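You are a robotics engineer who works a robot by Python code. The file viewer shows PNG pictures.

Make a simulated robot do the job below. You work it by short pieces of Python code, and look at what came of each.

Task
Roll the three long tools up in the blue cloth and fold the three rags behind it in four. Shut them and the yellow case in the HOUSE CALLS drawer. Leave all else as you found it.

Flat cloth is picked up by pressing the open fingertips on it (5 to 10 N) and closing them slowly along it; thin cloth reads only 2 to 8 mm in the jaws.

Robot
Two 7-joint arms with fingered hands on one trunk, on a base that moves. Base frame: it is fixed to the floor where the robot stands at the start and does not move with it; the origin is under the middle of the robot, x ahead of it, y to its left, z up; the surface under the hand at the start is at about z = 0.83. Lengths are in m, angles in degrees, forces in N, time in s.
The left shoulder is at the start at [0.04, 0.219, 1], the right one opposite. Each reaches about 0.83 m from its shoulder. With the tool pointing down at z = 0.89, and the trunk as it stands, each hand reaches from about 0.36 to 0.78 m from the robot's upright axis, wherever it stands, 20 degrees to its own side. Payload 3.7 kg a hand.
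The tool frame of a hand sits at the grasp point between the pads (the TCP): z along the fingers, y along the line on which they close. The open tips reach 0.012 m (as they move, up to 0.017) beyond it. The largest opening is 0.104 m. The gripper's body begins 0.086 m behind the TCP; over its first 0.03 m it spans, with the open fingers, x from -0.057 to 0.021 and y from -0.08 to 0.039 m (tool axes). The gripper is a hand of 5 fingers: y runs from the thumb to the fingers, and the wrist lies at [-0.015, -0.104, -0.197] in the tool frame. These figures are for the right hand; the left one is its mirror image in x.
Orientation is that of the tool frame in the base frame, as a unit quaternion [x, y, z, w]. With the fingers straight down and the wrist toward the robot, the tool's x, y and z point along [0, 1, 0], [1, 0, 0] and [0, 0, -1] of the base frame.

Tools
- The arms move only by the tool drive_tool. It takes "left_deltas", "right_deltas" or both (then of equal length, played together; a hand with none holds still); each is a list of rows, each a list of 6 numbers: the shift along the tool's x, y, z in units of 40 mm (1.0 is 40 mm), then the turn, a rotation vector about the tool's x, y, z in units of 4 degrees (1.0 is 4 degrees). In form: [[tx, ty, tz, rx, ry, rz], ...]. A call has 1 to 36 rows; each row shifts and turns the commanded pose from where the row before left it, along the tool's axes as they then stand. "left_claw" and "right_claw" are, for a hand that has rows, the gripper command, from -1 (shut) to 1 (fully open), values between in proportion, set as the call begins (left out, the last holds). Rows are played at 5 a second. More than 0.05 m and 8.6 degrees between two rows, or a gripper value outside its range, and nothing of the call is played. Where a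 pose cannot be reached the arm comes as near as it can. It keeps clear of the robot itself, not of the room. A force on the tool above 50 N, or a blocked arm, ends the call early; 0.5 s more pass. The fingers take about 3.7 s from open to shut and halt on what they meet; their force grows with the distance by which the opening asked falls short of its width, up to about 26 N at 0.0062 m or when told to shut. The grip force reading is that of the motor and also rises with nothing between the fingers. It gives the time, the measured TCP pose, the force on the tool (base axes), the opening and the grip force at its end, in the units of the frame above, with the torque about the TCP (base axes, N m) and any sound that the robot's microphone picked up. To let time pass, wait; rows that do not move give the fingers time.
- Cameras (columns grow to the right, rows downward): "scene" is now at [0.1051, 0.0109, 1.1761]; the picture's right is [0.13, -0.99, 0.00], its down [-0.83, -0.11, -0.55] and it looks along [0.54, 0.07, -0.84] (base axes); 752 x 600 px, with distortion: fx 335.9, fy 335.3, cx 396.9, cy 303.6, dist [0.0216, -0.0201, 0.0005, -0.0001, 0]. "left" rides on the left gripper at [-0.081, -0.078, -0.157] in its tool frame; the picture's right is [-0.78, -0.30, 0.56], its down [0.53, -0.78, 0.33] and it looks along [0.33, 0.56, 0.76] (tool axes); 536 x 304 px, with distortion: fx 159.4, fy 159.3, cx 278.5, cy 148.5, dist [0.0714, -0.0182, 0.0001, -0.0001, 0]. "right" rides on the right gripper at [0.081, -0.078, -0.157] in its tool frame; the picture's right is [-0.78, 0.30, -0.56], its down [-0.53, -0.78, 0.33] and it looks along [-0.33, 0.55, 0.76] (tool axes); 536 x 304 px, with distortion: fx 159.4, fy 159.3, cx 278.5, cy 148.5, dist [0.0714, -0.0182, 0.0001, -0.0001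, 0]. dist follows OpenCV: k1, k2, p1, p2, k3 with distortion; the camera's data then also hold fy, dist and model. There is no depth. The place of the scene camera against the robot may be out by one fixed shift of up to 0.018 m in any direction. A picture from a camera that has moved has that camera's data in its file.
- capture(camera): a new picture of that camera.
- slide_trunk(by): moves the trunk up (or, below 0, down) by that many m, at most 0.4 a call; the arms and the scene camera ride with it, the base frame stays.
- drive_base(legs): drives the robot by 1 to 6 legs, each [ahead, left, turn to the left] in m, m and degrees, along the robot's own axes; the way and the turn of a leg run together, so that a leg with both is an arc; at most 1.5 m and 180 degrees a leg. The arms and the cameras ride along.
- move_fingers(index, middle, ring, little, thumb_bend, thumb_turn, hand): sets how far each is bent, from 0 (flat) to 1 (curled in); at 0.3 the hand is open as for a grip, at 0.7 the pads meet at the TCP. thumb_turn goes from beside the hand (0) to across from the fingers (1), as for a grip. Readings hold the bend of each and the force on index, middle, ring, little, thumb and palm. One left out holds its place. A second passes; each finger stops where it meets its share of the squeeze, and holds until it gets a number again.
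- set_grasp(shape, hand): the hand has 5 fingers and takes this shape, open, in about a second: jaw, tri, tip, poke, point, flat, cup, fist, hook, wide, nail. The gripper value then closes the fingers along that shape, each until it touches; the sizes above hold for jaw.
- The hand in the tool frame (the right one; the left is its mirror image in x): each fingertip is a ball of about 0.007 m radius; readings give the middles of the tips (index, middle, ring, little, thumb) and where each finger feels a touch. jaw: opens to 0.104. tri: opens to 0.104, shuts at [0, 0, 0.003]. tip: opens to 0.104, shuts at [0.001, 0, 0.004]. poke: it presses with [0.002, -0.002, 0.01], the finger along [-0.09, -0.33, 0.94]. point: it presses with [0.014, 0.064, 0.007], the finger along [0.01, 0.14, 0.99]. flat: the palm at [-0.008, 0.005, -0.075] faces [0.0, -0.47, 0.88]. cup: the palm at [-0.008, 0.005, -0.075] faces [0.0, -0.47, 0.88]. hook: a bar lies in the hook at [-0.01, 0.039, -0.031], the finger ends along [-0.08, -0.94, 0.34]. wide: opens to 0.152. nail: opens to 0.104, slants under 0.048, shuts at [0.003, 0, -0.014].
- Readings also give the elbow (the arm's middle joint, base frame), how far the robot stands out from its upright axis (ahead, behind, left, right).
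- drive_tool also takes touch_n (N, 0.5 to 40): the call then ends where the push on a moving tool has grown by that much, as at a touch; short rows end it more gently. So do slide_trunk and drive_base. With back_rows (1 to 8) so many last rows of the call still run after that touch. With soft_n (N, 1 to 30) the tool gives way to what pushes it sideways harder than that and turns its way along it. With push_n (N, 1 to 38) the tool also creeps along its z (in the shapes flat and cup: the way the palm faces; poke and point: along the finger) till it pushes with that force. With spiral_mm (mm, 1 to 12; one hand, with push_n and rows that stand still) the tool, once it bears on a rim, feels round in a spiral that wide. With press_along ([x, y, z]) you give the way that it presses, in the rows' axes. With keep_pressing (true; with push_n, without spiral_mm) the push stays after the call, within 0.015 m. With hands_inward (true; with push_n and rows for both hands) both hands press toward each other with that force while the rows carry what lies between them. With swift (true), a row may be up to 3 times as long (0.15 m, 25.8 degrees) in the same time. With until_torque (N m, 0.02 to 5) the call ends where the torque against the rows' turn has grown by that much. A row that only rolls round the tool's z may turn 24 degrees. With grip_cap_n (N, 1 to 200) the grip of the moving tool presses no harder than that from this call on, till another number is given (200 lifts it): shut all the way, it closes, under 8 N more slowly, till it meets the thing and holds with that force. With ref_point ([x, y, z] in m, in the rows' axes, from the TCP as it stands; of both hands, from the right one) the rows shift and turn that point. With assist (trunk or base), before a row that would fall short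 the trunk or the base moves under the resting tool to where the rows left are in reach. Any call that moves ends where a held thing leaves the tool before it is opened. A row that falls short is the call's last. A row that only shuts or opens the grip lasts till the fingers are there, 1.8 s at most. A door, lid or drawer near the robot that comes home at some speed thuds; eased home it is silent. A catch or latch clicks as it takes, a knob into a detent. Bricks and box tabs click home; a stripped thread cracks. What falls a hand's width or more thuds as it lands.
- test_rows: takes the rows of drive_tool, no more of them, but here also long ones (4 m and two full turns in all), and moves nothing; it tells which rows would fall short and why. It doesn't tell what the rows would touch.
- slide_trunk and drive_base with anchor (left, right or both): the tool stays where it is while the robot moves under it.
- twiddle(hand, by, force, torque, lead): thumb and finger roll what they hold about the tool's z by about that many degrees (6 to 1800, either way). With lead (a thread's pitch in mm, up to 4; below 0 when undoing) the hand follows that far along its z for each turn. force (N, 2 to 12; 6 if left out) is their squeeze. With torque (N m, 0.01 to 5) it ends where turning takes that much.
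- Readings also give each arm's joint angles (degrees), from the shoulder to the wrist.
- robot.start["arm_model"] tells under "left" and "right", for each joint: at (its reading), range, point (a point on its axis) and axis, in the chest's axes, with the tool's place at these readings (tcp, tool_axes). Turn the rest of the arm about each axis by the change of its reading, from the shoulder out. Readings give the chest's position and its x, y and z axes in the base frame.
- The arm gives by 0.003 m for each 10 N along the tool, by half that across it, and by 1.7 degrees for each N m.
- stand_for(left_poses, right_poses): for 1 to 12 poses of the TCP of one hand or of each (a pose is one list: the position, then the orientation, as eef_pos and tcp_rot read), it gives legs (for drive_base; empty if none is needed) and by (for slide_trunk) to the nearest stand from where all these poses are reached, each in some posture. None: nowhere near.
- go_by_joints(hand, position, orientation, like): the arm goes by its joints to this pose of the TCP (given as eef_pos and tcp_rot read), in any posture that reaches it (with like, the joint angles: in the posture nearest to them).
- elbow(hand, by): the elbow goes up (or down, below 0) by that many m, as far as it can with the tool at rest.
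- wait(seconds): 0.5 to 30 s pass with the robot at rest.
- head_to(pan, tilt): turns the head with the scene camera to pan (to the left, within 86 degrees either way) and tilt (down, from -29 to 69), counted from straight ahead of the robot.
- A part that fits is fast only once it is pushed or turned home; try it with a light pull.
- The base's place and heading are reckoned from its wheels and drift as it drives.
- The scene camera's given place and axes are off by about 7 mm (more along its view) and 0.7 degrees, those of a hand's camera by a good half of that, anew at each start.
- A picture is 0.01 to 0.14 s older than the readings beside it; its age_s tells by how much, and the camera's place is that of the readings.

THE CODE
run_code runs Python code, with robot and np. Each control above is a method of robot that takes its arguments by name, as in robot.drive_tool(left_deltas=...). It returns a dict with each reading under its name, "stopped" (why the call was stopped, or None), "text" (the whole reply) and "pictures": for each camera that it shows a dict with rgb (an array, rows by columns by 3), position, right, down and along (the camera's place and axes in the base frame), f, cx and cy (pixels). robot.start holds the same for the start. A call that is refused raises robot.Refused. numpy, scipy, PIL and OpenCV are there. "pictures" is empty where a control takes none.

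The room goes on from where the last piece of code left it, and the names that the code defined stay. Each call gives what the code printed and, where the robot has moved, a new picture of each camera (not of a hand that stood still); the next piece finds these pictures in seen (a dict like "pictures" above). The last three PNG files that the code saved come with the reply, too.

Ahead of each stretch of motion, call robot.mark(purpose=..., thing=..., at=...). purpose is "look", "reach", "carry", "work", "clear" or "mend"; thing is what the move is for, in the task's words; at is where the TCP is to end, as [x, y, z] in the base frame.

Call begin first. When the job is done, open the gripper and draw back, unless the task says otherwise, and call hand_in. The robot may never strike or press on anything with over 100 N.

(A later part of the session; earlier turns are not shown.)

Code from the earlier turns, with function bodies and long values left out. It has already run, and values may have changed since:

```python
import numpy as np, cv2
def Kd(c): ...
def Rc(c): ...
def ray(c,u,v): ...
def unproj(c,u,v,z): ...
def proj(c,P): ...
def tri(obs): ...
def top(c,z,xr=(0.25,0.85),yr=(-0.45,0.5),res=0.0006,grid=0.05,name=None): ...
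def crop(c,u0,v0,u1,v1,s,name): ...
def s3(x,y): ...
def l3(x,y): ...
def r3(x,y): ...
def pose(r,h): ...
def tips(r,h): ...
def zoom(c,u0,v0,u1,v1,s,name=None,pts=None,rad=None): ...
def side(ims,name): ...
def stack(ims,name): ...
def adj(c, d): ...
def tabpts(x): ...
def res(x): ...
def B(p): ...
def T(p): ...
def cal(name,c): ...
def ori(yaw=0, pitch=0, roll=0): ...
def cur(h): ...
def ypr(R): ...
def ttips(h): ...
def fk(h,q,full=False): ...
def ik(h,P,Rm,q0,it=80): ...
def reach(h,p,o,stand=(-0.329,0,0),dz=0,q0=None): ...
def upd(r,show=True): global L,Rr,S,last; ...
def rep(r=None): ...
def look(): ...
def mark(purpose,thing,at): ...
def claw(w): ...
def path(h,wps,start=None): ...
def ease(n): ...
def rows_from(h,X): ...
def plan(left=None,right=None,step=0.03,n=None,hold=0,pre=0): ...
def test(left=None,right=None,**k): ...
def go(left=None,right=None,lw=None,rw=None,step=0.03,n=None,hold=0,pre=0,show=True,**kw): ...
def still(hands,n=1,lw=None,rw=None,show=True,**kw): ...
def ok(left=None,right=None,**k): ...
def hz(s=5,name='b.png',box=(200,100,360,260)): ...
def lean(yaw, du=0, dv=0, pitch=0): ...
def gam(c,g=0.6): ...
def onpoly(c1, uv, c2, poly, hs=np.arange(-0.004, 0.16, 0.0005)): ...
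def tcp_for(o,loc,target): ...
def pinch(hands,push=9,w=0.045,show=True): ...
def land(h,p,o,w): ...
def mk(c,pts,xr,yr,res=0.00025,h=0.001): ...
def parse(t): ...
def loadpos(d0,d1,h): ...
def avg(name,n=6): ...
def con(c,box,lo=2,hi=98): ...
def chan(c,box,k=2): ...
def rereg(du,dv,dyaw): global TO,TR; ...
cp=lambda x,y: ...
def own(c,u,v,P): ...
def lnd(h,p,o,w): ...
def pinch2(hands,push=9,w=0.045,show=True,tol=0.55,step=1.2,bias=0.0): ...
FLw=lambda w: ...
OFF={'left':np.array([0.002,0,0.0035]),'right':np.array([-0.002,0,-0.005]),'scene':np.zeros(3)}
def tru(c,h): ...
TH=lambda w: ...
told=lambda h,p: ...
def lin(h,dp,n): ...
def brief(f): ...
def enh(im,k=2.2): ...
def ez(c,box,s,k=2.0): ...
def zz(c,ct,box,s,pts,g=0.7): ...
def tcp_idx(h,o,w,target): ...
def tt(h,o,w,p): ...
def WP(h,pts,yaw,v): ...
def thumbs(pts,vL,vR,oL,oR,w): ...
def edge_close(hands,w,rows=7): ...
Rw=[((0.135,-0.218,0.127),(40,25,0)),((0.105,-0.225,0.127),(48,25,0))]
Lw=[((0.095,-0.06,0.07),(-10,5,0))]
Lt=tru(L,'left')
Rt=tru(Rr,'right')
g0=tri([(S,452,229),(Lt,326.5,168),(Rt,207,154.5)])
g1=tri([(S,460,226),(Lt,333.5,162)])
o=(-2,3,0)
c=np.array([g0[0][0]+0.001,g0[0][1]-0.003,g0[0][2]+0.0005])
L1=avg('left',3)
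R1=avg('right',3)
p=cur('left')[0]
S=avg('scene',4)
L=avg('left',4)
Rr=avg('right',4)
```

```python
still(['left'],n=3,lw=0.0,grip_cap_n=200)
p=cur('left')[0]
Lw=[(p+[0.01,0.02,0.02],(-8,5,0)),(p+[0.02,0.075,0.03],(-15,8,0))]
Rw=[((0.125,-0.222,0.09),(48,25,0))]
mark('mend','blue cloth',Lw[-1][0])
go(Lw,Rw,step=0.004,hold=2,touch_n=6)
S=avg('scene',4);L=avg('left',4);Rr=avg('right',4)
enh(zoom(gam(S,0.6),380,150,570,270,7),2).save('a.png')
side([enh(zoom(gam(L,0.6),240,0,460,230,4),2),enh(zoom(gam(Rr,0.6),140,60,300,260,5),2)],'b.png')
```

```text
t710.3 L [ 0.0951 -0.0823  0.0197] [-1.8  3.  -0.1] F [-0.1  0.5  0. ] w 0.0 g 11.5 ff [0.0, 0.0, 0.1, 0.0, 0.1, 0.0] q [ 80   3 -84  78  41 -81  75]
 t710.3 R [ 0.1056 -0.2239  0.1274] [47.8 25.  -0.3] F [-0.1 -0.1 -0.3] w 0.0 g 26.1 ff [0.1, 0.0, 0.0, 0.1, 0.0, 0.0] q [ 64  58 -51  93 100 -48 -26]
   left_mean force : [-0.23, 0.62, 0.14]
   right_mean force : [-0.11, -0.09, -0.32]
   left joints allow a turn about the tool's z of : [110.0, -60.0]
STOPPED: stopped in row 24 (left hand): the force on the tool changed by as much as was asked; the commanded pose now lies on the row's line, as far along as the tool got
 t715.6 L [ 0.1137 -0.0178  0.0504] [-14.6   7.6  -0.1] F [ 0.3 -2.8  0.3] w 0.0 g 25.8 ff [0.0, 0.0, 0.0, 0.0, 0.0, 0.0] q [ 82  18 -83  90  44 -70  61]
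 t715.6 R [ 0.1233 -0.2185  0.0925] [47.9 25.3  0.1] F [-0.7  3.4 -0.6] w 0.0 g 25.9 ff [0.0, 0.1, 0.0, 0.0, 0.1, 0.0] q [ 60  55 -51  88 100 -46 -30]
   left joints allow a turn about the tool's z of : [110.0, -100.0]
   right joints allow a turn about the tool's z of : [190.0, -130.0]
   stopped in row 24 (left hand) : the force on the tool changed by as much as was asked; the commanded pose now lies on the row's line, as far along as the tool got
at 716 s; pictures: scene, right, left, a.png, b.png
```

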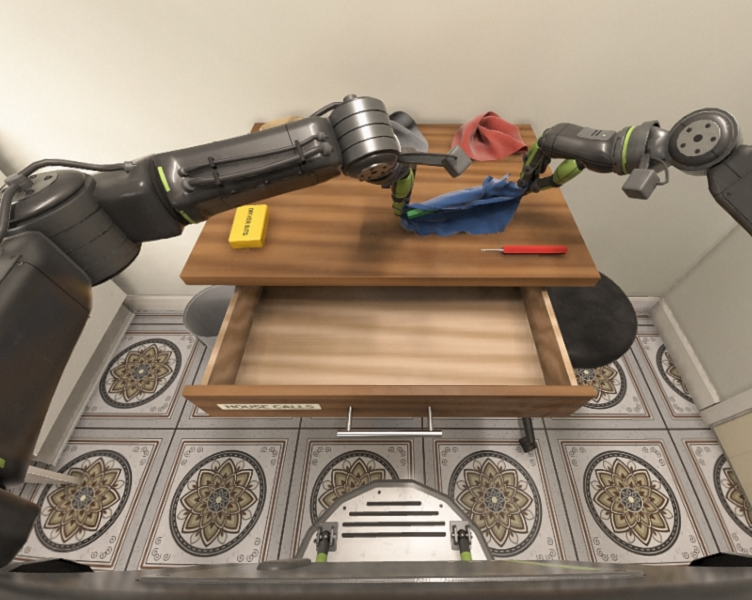

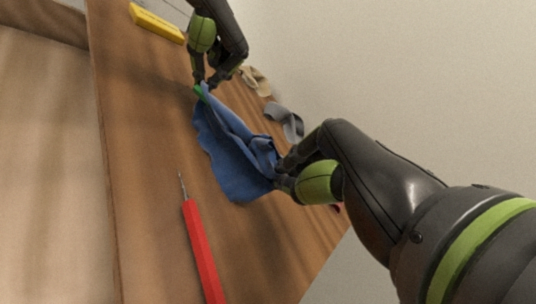

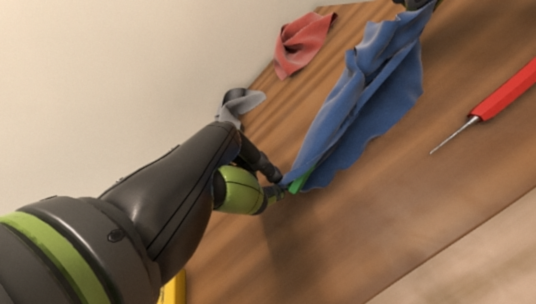

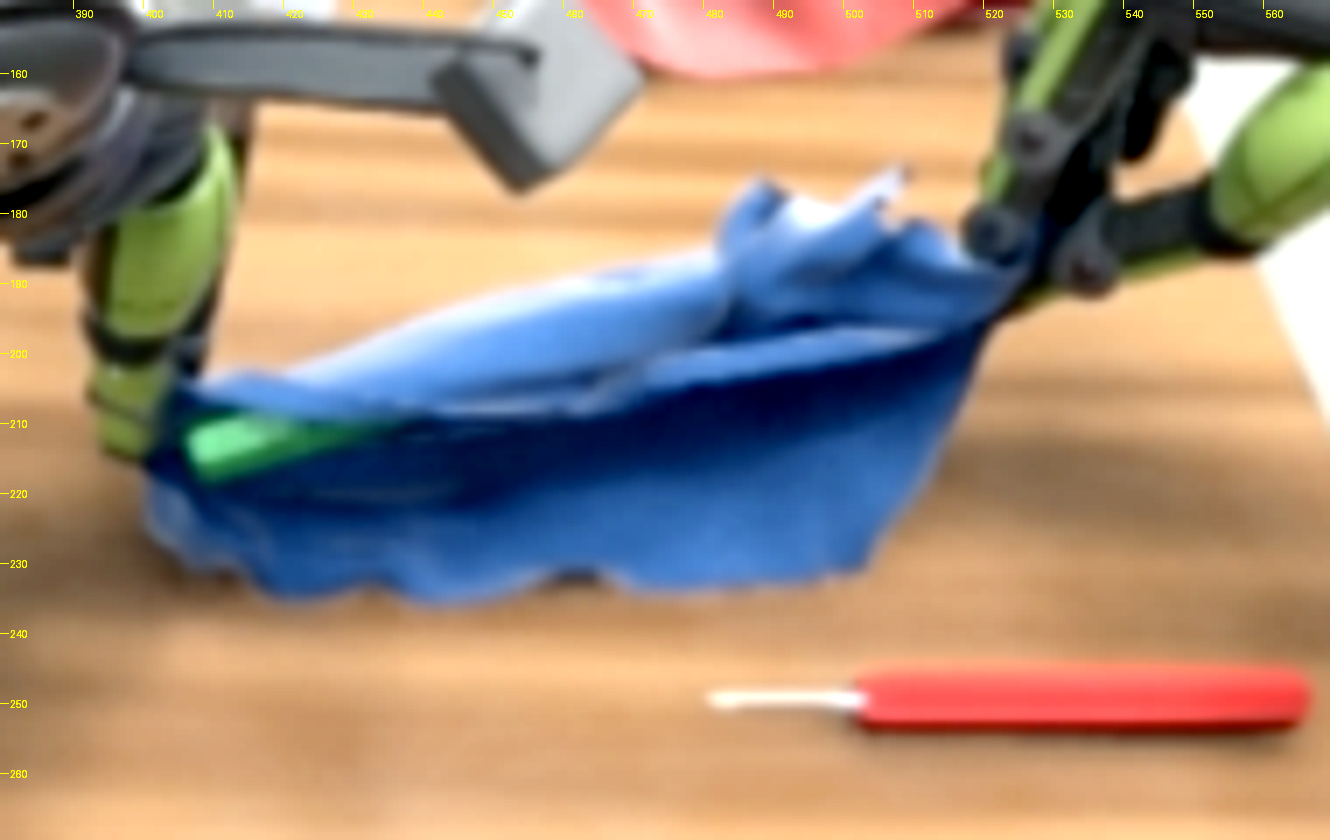

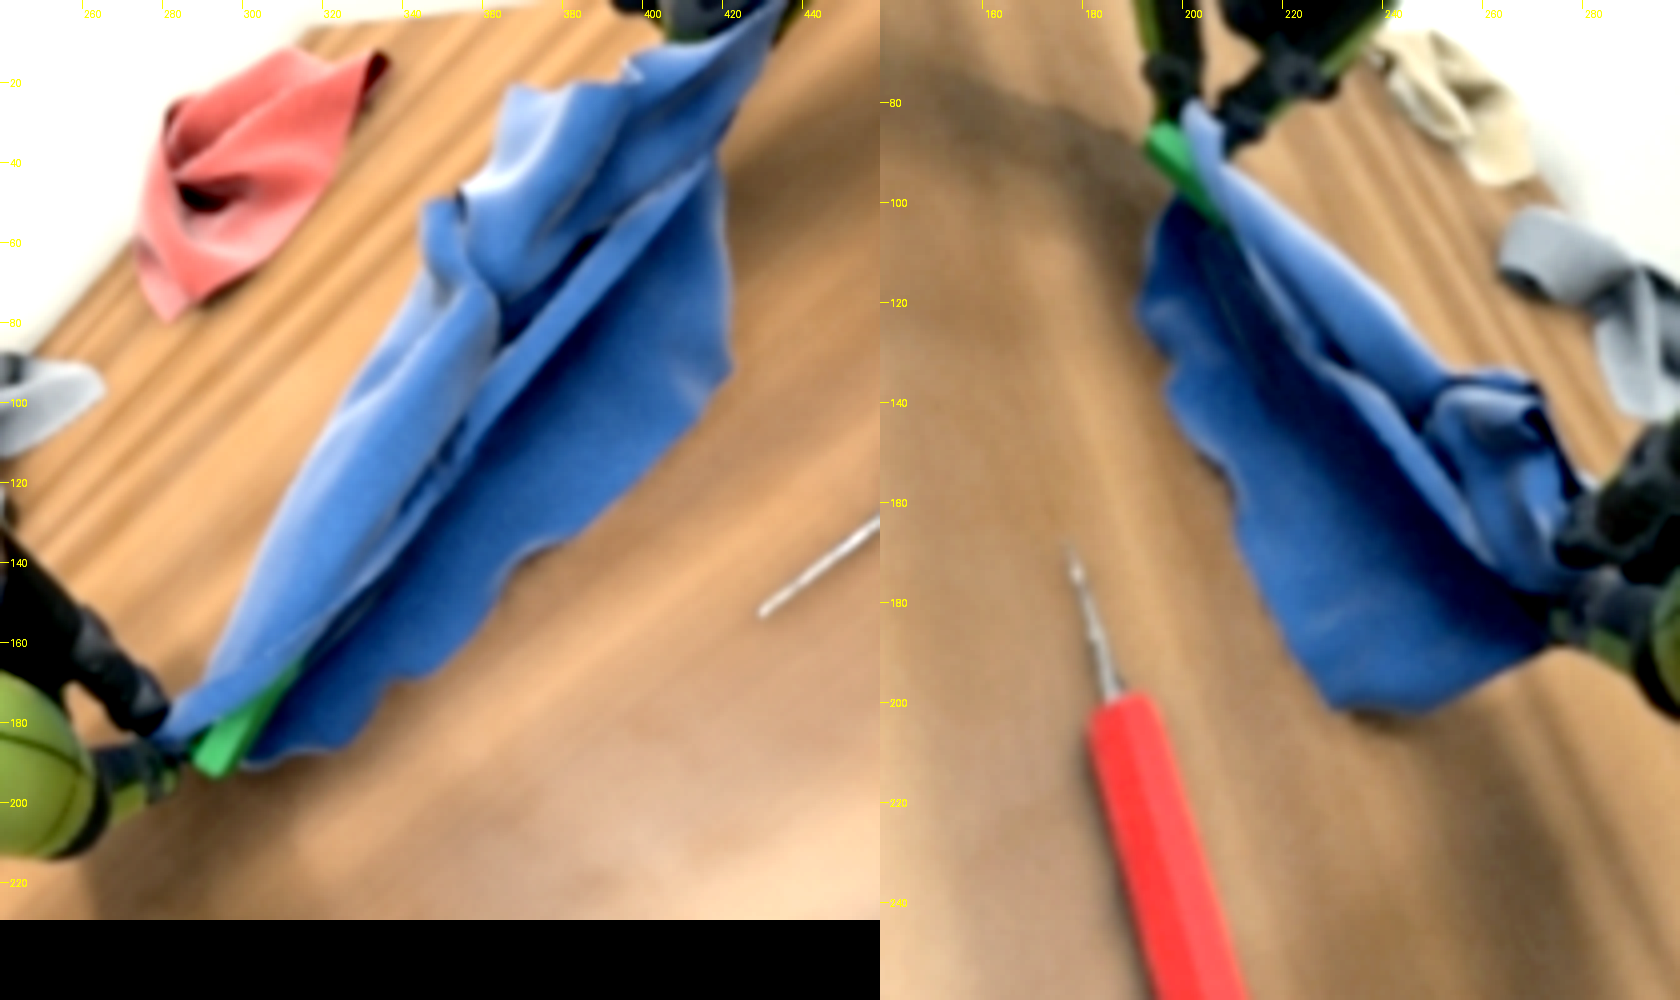

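```python
Lw=[((0.125,-0.03,0.035),(-12,6,0)),((0.15,-0.04,0.02),(-10,0,0))]
Rw=[((0.12,-0.212,0.075),(48,25,0))]
mark('mend','blue cloth',Lw[-1][0])
go(Lw,Rw,step=0.007,hold=1,show=False)
L1=avg('left',3)
still(['left'],n=5,lw=0.03,show=False)
go([((0.15,-0.035,0.045),(-10,2,0)),((0.125,-0.03,0.06),(-8,4,0))],None,step=0.012,hold=2)
S=avg('scene',4);L=avg('left',4);Rr=avg('right',4)
enh(zoom(gam(S,0.6),380,150,570,270,7),2).save('a.png')
side([enh(zoom(gam(L1,0.6),240,100,380,230,4),2),enh(zoom(gam(L,0.6),240,60,440,260,3),2),enh(zoom(gam(Rr,0.6),160,70,300,230,4),2)],'b.png')
```

```text
t722.9 L [ 0.1246 -0.0297  0.0596] [-7.7  3.9  0.3] F [-0.2  0.9 -0.1] w 0.0321 g 0.0 ff [0.1, 0.0, 0.0, 0.1, 0.1, 0.1] q [ 84  12 -82  81  47 -76  63]
 t722.9 R [ 0.1206 -0.2154  0.0757] [48.1 25.1 -0.1] F [-0.1 -0.4  0. ] w 0.0 g 26.1 ff [0.0, 0.0, 0.0, 0.0, 0.0, 0.0] q [ 58  54 -51  89 100 -44 -32]
   left_mean force : [-0.06, 0.89, -0.06]
   right_mean force : [-0.19, -0.39, 0.01]
   left joints allow a turn about the tool's z of : [100.0, -80.0]
at 723 s; pictures: scene, right, left, a.png, b.png
```

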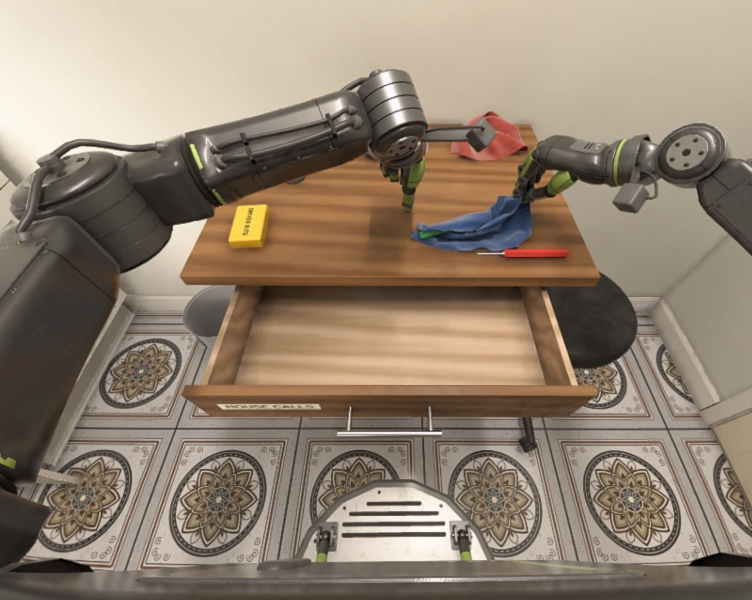

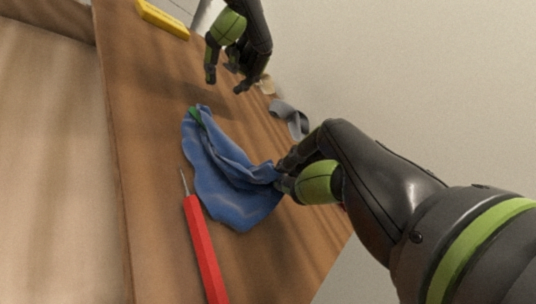

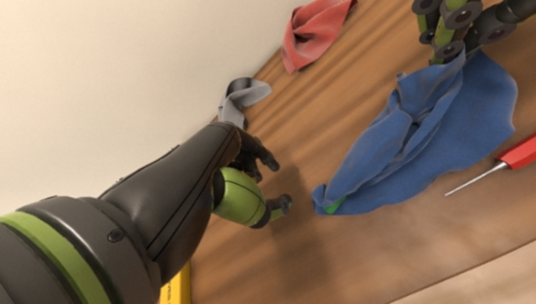

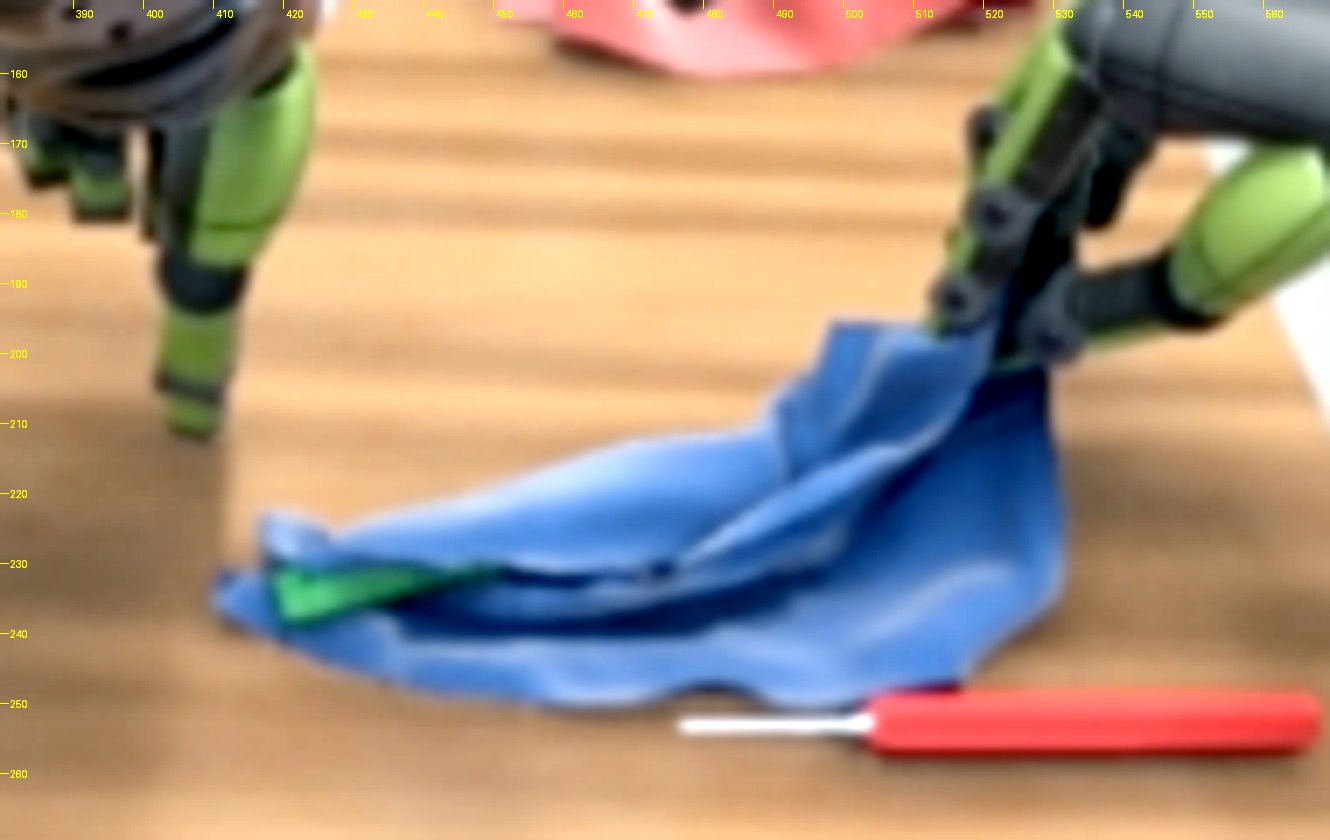

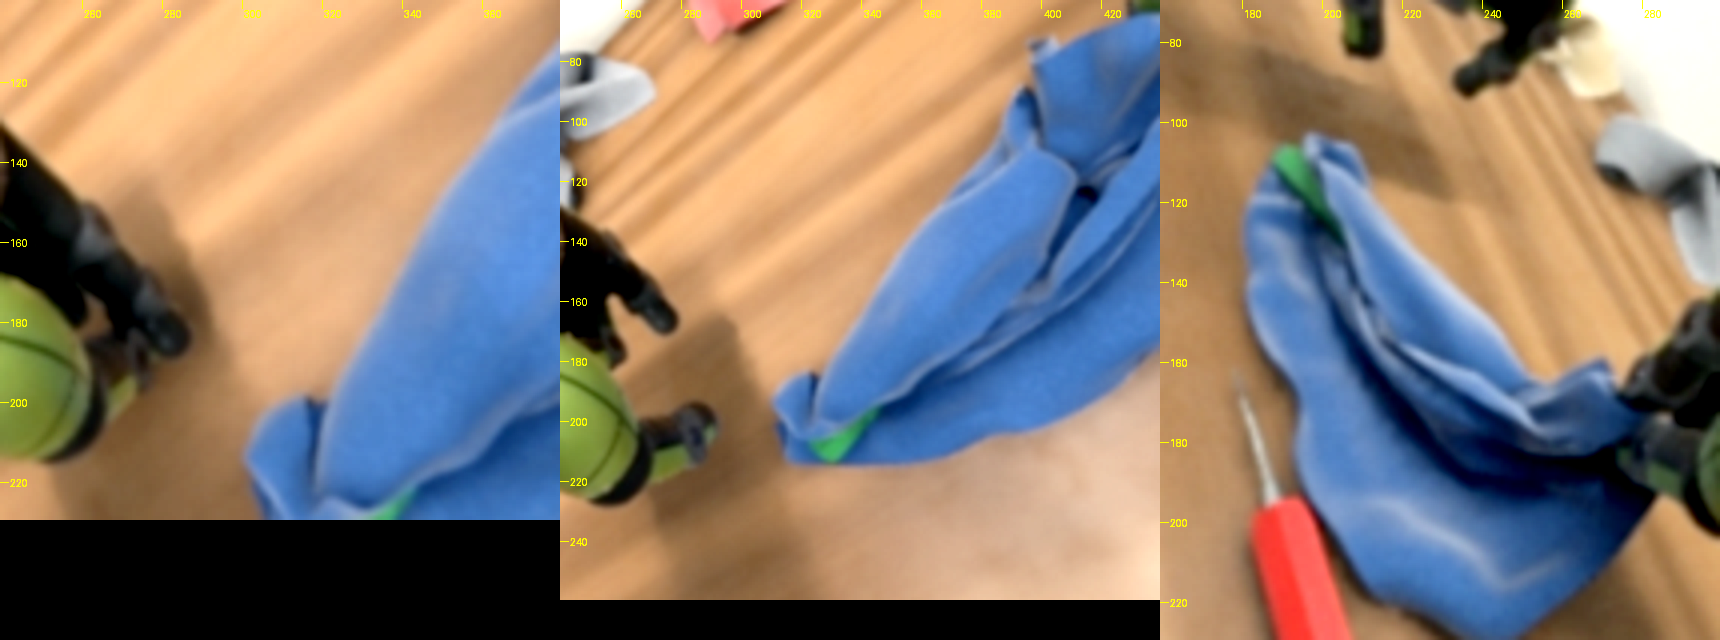

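```python
look()
import time
print(cur('left'), cur('right'))
from PIL import Image
Image.fromarray(S['rgb']).resize((1504,1200), Image.LANCZOS).save('s.png')
Image.fromarray(L['rgb']).resize((1608,912), Image.LANCZOS).save('l.png')
Image.fromarray(Rr['rgb']).resize((1608,912), Image.LANCZOS).save('r.png')
```

```text
(array([ 0.1246, -0.0297,  0.0596]), Rotation.from_matrix(array([[ 0.1341,  0.9886,  0.0679],
                            [ 0.991 , -0.1341, -0.0045],
                            [ 0.0046,  0.0679, -0.9977]]))) (array([ 0.1206, -0.2154,  0.0757]), Rotation.from_matrix(array([[-0.7443,  0.6044,  0.284 ],
                            [ 0.6678,  0.6747,  0.3143],
                            [-0.0017,  0.4236, -0.9058]])))
at 723 s; pictures: s.png, l.png, r.png
```

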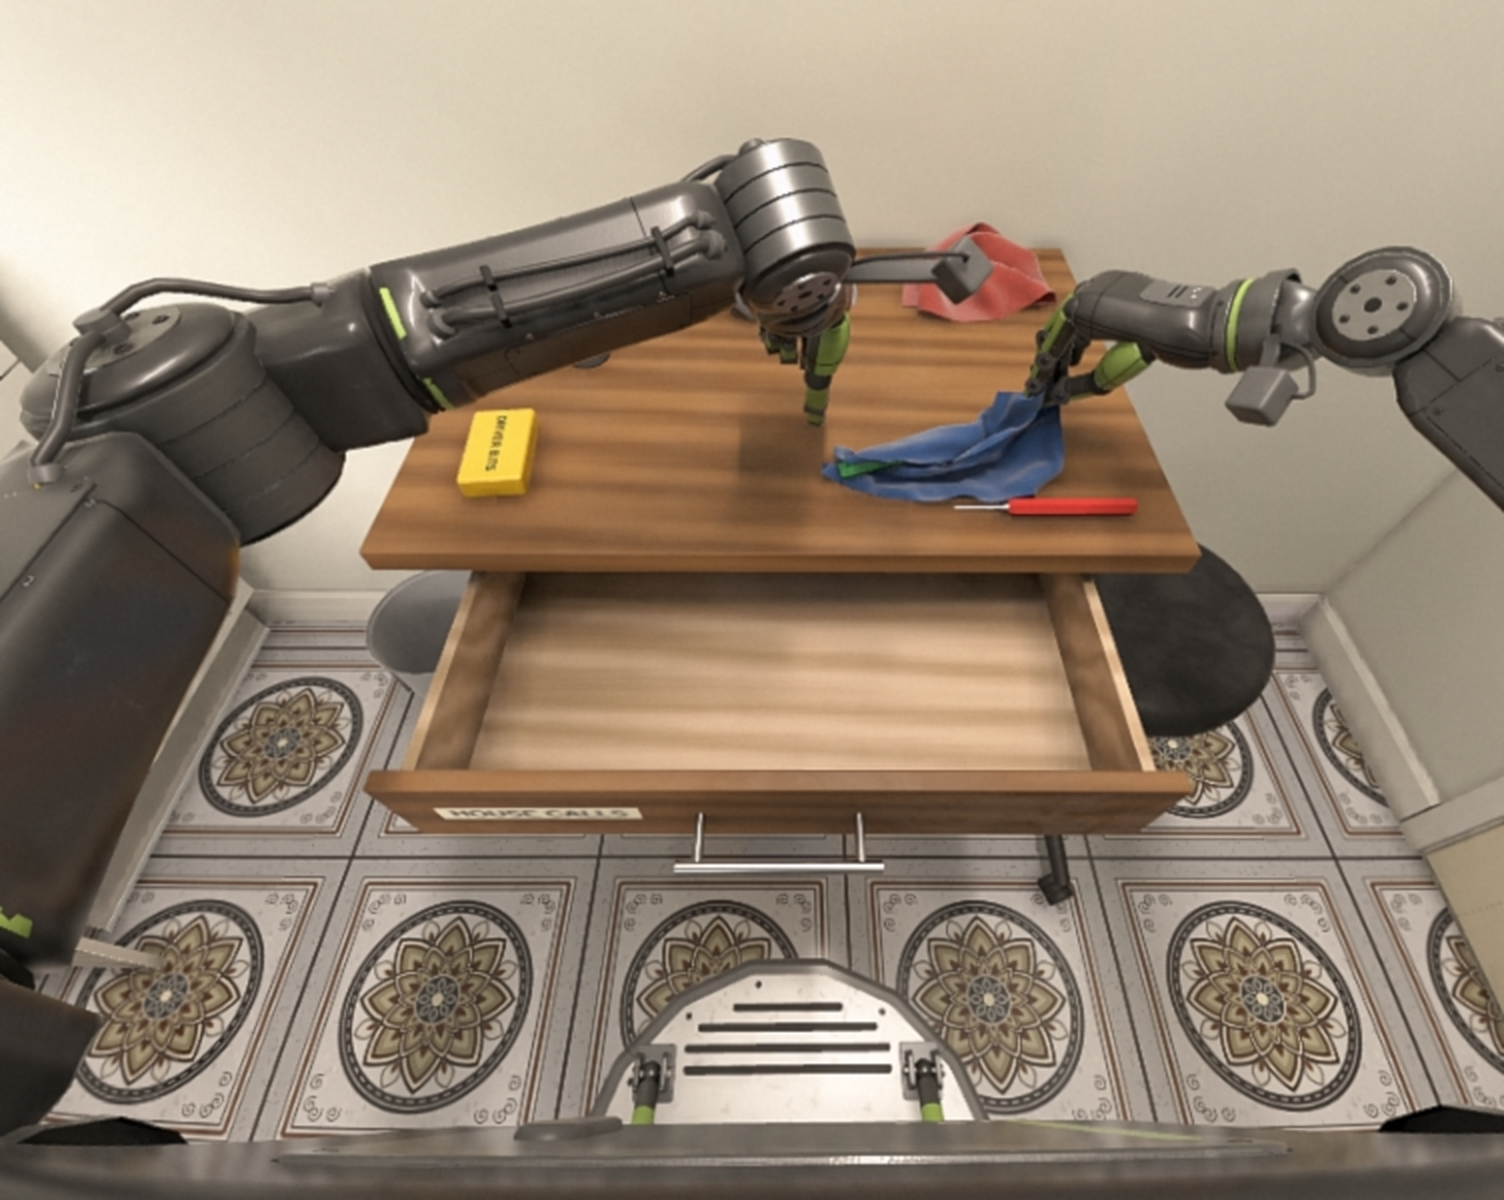

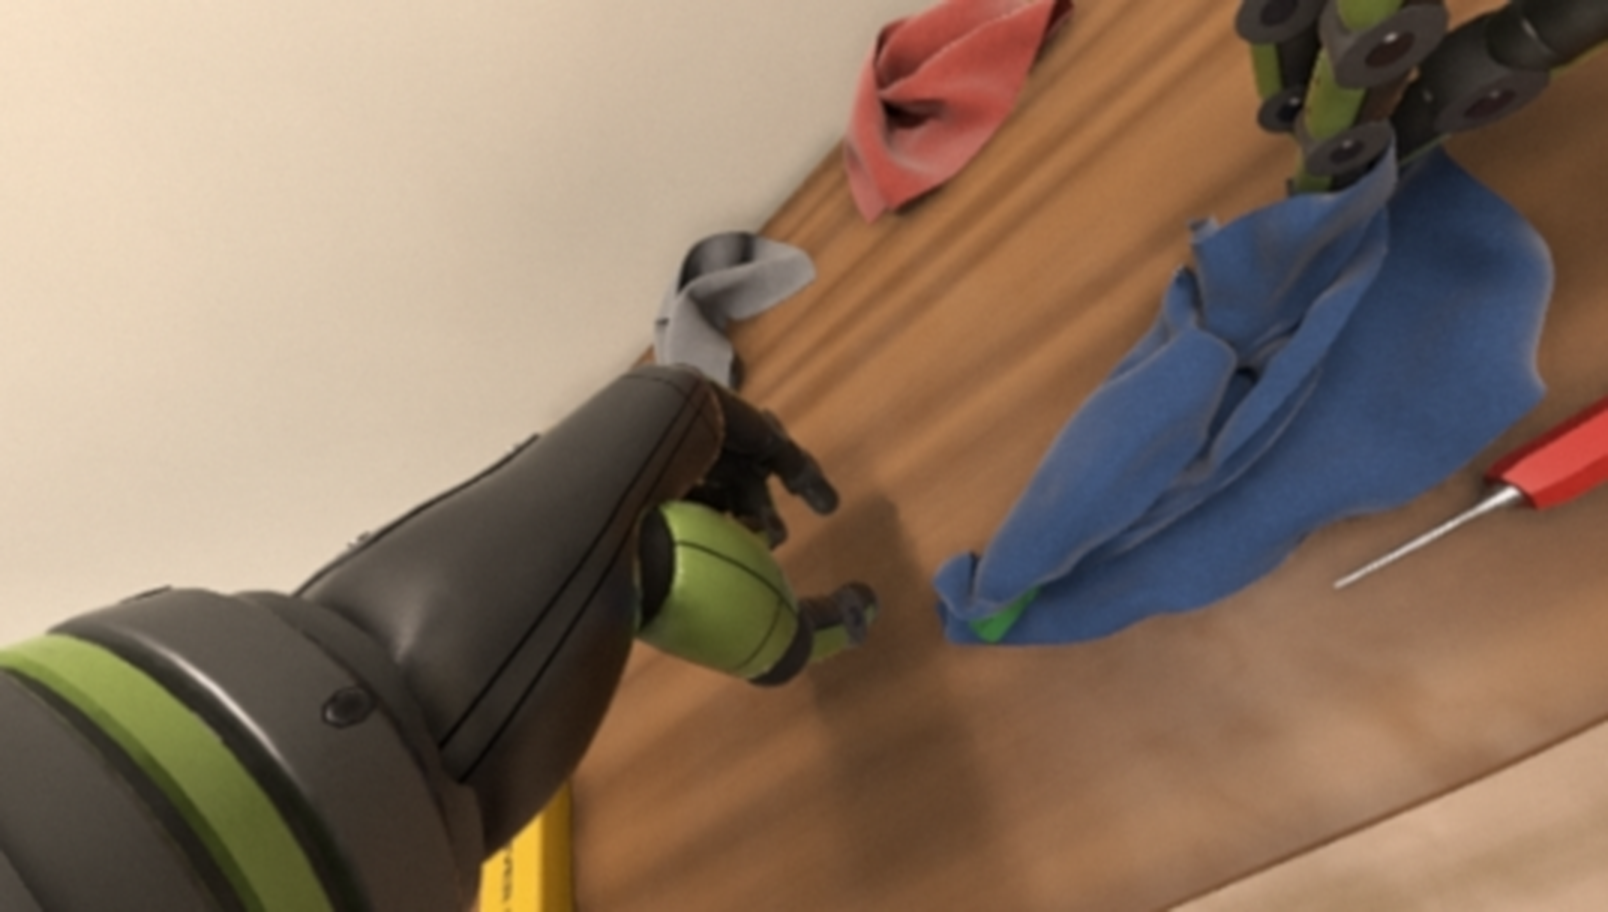

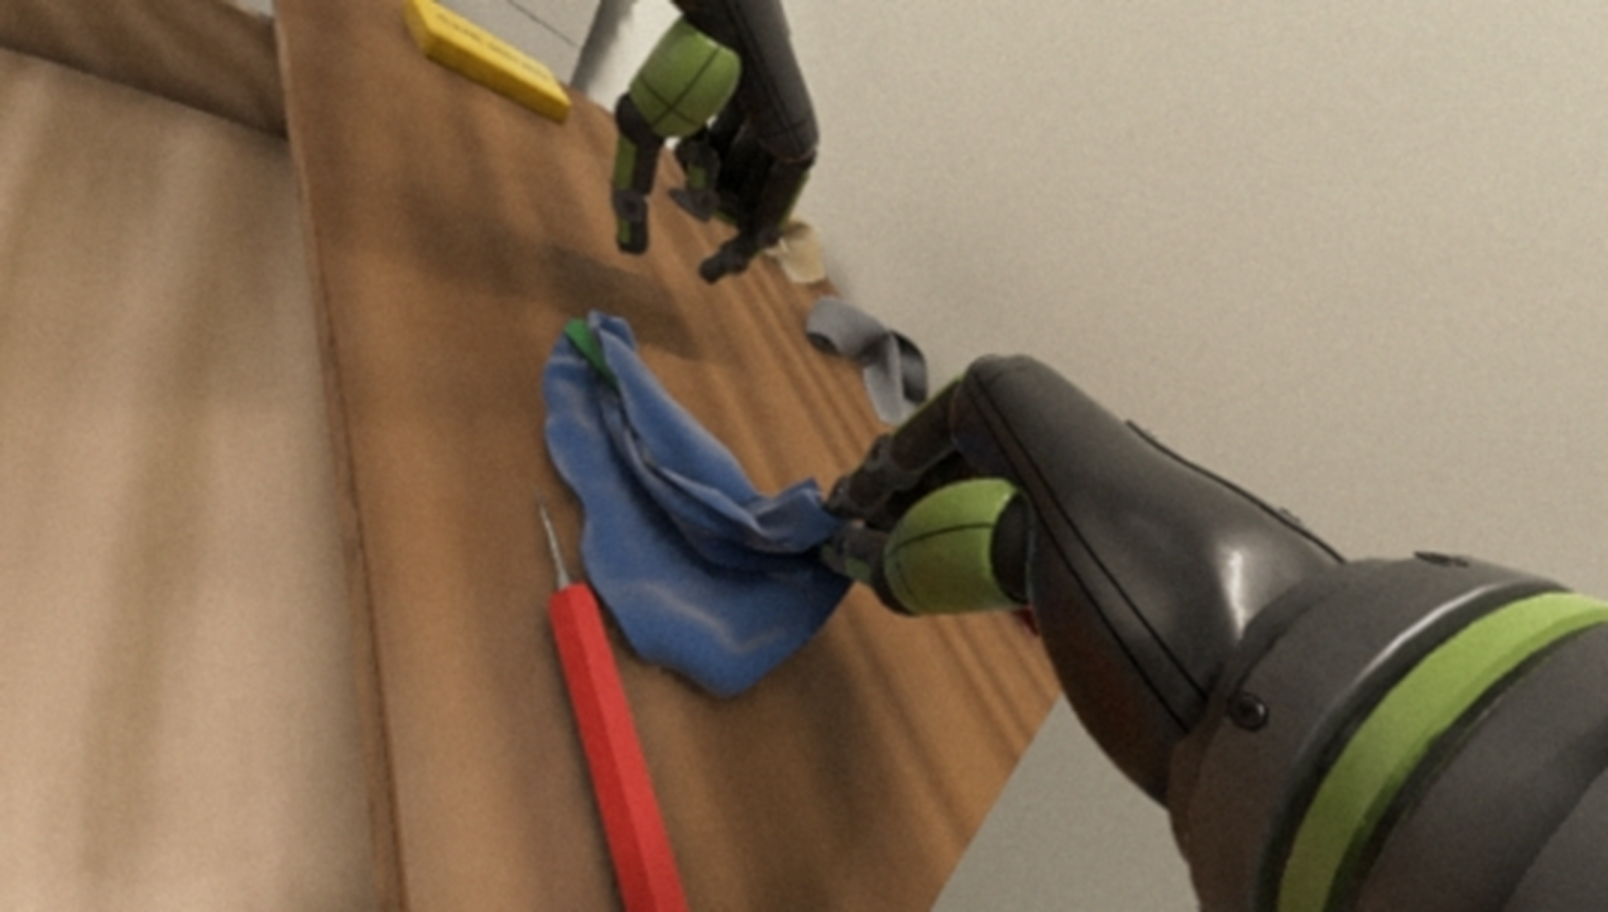

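```python
import inspect
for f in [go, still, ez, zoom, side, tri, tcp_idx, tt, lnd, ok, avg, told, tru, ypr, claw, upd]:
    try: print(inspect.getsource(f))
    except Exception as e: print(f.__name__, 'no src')
Sa=avg('scene',6); La=avg('left',6); Ra=avg('right',6)
print(type(Sa))
```

```text
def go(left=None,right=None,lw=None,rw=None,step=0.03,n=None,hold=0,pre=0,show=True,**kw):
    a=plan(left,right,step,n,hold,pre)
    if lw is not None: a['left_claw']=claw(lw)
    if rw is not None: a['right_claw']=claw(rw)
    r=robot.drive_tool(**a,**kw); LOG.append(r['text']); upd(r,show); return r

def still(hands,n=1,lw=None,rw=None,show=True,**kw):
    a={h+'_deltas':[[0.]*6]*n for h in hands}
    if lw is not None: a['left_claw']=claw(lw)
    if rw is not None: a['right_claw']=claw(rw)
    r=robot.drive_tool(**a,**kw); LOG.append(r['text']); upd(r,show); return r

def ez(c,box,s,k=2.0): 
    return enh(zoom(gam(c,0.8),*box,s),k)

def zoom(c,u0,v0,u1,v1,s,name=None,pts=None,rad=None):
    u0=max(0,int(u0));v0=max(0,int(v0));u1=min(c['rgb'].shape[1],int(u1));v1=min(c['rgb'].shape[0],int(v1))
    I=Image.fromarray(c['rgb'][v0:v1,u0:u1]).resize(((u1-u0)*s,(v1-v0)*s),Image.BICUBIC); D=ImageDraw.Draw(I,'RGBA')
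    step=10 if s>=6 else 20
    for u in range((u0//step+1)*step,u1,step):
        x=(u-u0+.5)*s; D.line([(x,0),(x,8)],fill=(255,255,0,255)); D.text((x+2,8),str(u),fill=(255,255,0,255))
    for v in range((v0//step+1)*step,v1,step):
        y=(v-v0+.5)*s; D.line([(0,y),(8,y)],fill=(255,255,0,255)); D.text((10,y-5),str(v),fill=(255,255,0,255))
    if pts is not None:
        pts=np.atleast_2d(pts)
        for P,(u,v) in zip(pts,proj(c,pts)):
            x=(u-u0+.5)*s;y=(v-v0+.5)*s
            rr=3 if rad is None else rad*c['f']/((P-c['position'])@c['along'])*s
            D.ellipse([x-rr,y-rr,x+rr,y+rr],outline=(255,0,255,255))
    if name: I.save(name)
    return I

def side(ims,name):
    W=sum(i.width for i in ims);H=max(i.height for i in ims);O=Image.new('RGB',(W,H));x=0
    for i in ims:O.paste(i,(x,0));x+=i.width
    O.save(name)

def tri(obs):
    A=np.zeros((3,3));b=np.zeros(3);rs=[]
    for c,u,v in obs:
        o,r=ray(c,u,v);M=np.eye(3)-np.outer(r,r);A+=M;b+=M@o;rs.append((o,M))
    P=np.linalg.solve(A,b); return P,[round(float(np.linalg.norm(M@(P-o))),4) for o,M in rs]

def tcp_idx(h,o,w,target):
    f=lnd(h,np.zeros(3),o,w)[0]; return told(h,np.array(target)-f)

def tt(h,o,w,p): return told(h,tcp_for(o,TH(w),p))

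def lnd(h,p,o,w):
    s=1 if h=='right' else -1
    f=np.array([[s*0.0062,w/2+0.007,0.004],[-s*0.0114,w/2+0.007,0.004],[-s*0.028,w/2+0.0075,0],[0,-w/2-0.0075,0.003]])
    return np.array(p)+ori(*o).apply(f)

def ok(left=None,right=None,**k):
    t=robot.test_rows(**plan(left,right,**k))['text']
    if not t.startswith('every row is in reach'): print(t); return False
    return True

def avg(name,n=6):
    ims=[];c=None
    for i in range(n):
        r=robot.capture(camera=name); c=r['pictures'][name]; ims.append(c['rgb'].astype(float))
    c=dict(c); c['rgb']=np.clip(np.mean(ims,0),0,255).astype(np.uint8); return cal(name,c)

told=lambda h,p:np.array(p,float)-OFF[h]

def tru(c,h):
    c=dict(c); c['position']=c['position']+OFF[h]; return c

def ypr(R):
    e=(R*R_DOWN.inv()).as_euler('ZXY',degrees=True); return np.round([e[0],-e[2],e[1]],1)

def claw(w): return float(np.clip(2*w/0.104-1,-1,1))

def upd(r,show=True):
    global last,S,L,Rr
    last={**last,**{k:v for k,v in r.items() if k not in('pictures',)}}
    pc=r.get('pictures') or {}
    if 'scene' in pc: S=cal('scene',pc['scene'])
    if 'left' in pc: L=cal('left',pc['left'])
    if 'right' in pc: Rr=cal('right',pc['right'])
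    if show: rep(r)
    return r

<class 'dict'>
at 723 s; pictures: none, as the robot has not moved
```

```python
side([ez(Sa,(400,185,545,262),12,1.5)],'a.png')
side([ez(La,(300,150,400,230),10,1.5), ez(Ra,(170,90,250,170),10,1.5)],'b.png')
```

```text
at 723 s; pictures: a.png, b.png
```

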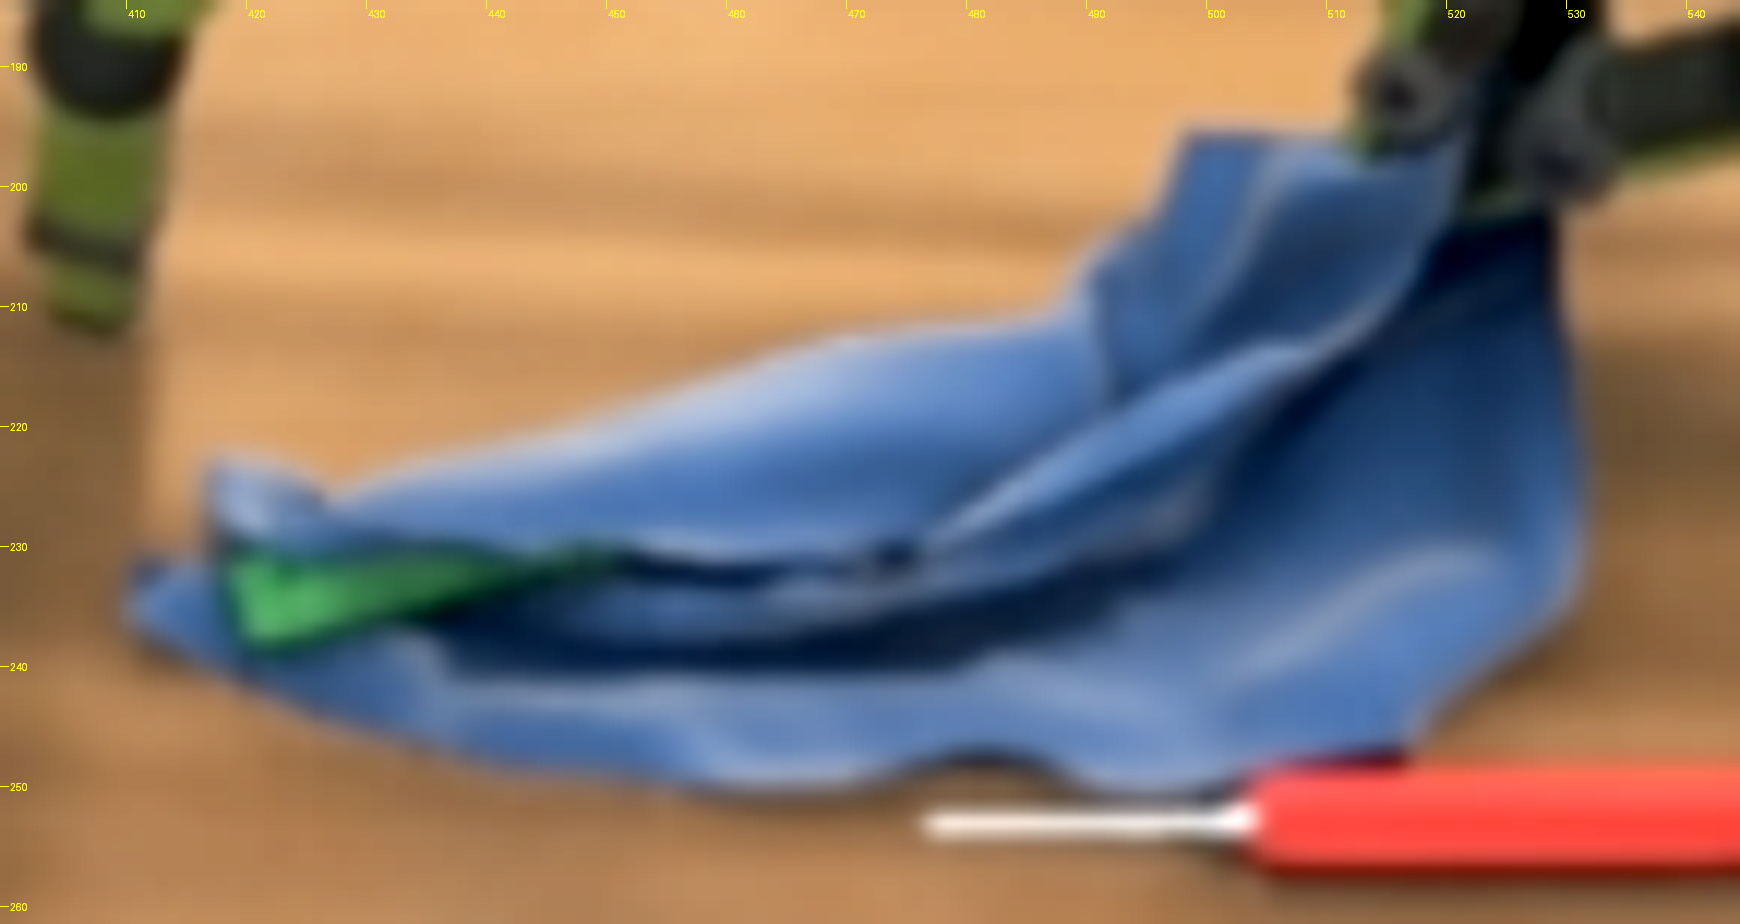

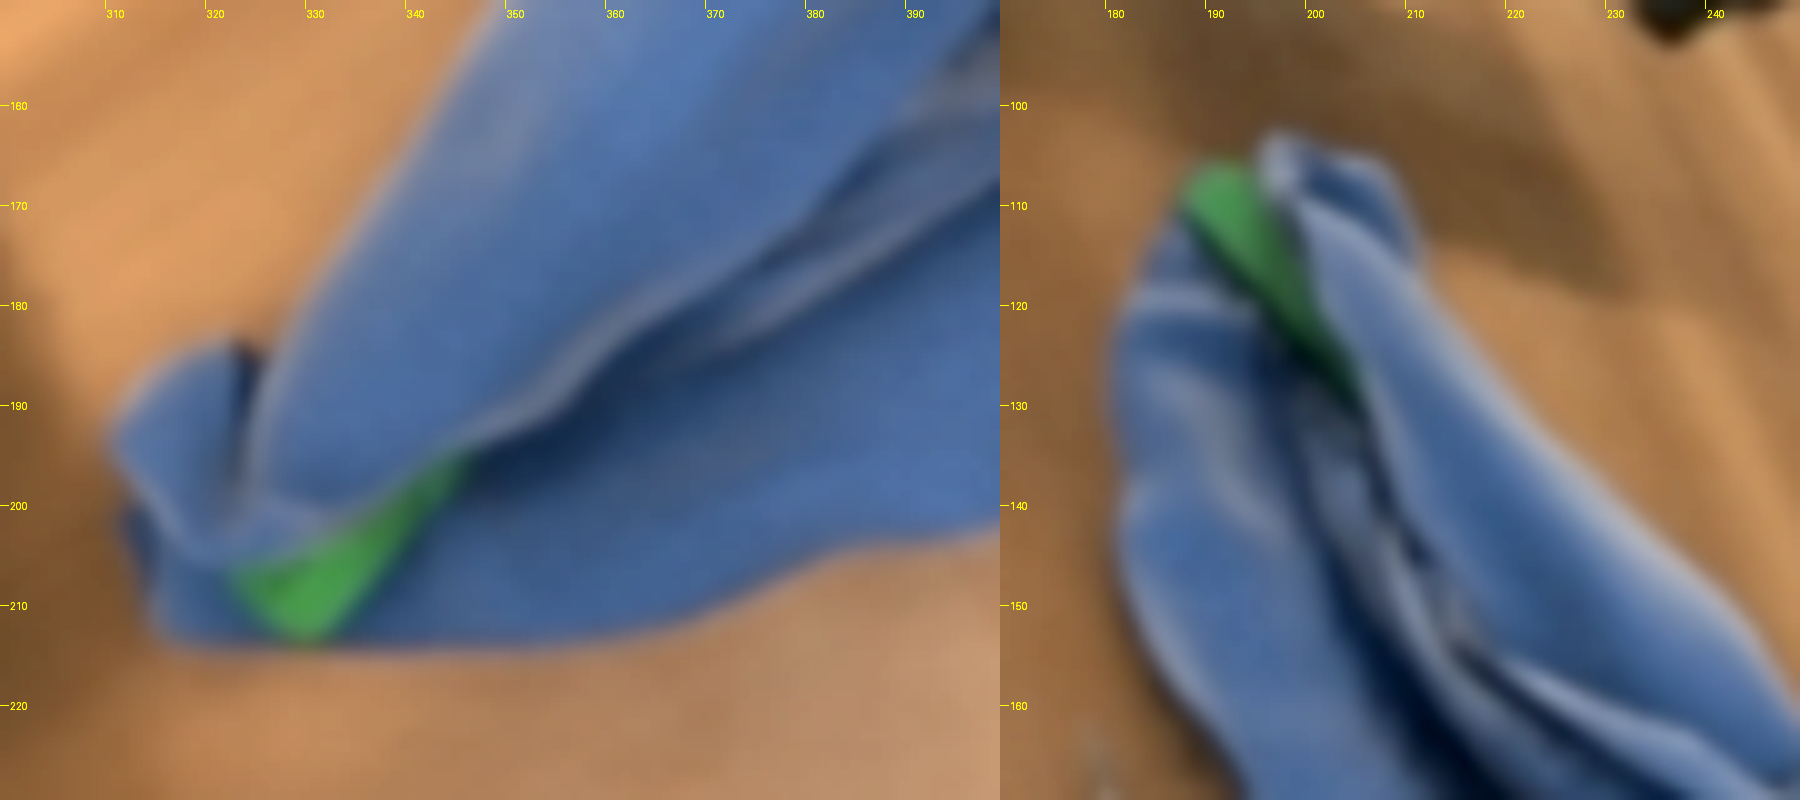

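```python
Lt=tru(La,'left'); Rt=tru(Ra,'right')
print('near-left corner of green end', tri([(Sa,421,238.5),(Lt,330,213.5),(Rt,187.5,109.5)]))
print('far-left', tri([(Sa,419,231),(Lt,322.5,207),(Rt,193,105.5)]))
print('vanish', tri([(Sa,451,231),(Rt,206,131)]))
print('near edge', tri([(Sa,440,234),(Lt,346,196)]))
print('cloth knob', tri([(Sa,418,223),(Lt,311,192)]), tri([(Sa,418,223),(Rt,207,105)]))
for h in (0.005,0.01,0.015,0.02): print(h, unproj(Sa,421,238.5,h), unproj(Lt,330,213.5,h), unproj(Rt,187.5,109.5,h))
print(ttips('left')+OFF['left'])
```

```text
near-left corner of green end (array([ 0.0781, -0.0517,  0.0152]), [0.0025, 0.001, 0.0017])
far-left (array([ 0.0855, -0.0491,  0.0237]), [0.0008, 0.0016, 0.0012])
vanish (array([ 0.084 , -0.1043,  0.0261]), [0.0013, 0.0013])
near edge (array([ 0.0821, -0.0823,  0.021 ]), [0.0037, 0.0037])
cloth knob (array([ 0.1092, -0.0473,  0.021 ]), [0.0011, 0.0011]) (array([ 0.1027, -0.0472,  0.0288]), [0.0023, 0.0023])
0.005 [ 0.0853 -0.0535  0.005 ] [ 0.0816 -0.0489  0.005 ] [ 0.0869 -0.036   0.005 ]
0.01 [ 0.0801 -0.053   0.01  ] [ 0.0803 -0.0502  0.01  ] [ 0.0834 -0.0425  0.01  ]
0.015 [ 0.0748 -0.0524  0.015 ] [ 0.0791 -0.0515  0.015 ] [ 0.08  -0.049  0.015]
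0.02 [ 0.0696 -0.0518  0.02  ] [ 0.0778 -0.0527  0.02  ] [ 0.0765 -0.0555  0.02  ]
[[ 0.1492 -0.0331  0.0597]
 [ 0.1205 -0.0196  0.1096]
 [ 0.1191 -0.004   0.1179]
 [ 0.12    0.0087  0.125 ]
 [ 0.1042 -0.0258  0.0591]]
at 723 s; pictures: none, as the robot has not moved
```

```python
o=(6,2,0)
mark('reach','green tool',told('left',(0.083,-0.06,0.021)))
path=[(told('left',(0.095,-0.029,0.045)),(0,3,0)),(told('left',(0.081,-0.032,0.0225)),o)]
if ok(left=path):
    go(left=path,lw=0.022,step=0.012,touch_n=6)
print(ttips('left')+OFF['left'])
look()
side([ez(S,(385,185,475,262),10,1.5),ez(L,(240,150,340,240),9,1.5)],'a.png')
ez(Rr,(150,60,270,170),9,1.5).save('b.png')
```

```text
Traceback (most recent call last):
  File "code254", line 4, in <module>
    if ok(left=path):
       ~~^^^^^^^^^^^
  File "code18", line 3, in ok
    t=robot.test_rows(**plan(left,right,**k))['text']
                        ~~~~^^^^^^^^^^^^^^^^
  File "code9", line 26, in plan
    ps={h:path(h,w) for h,w in (('left',left),('right',right)) if w is not None}
          ~~~~^^^^^
TypeError: 'list' object is not callable
at 723 s; pictures: none, as the robot has not moved
```

```python
import linecache
src=''.join(linecache.getlines('code9'))
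i0=src.index('def path'); i1=src.index('def ease')
exec(src[i0:i1])
o=(6,2,0)
mark('reach','green tool',told('left',(0.083,-0.06,0.021)))
pl=[(told('left',(0.095,-0.029,0.045)),(0,3,0)),(told('left',(0.081,-0.032,0.0225)),o)]
if ok(left=pl):
    go(left=pl,lw=0.022,step=0.012,touch_n=6)
print(ttips('left')+OFF['left'])
look()
side([ez(S,(385,185,475,262),10,1.5),ez(L,(240,150,340,240),9,1.5)],'a.png')
ez(Rr,(150,60,270,170),9,1.5).save('b.png')
```

```text
t726.0 L [ 0.0789 -0.0325  0.019 ] [ 5.7  2.  -0.3] F [-0.   0.6  0.1] w 0.02 g 0.0 ff [0.0, 0.0, 0.0, 0.0, 0.1, 0.0] q [ 79  10 -84  88  40 -88  82]
 t726.0 R [ 0.1206 -0.2154  0.0758] [48.1 25.1 -0.1] F [-0.1 -0.4  0. ] w 0.0 g 26.3 ff [0.0, 0.0, 0.1, 0.0, 0.1, 0.0] q [ 58  54 -52  89 100 -44 -32]
   left joints allow a turn about the tool's z of : [130.0, -80.0]
[[ 0.098  -0.0302  0.0196]
 [ 0.0741 -0.0235  0.0691]
 [ 0.0694 -0.0086  0.0774]
 [ 0.0675  0.0041  0.0844]
 [ 0.0622 -0.0339  0.0191]]
at 726 s; pictures: scene, left, a.png, b.png
```

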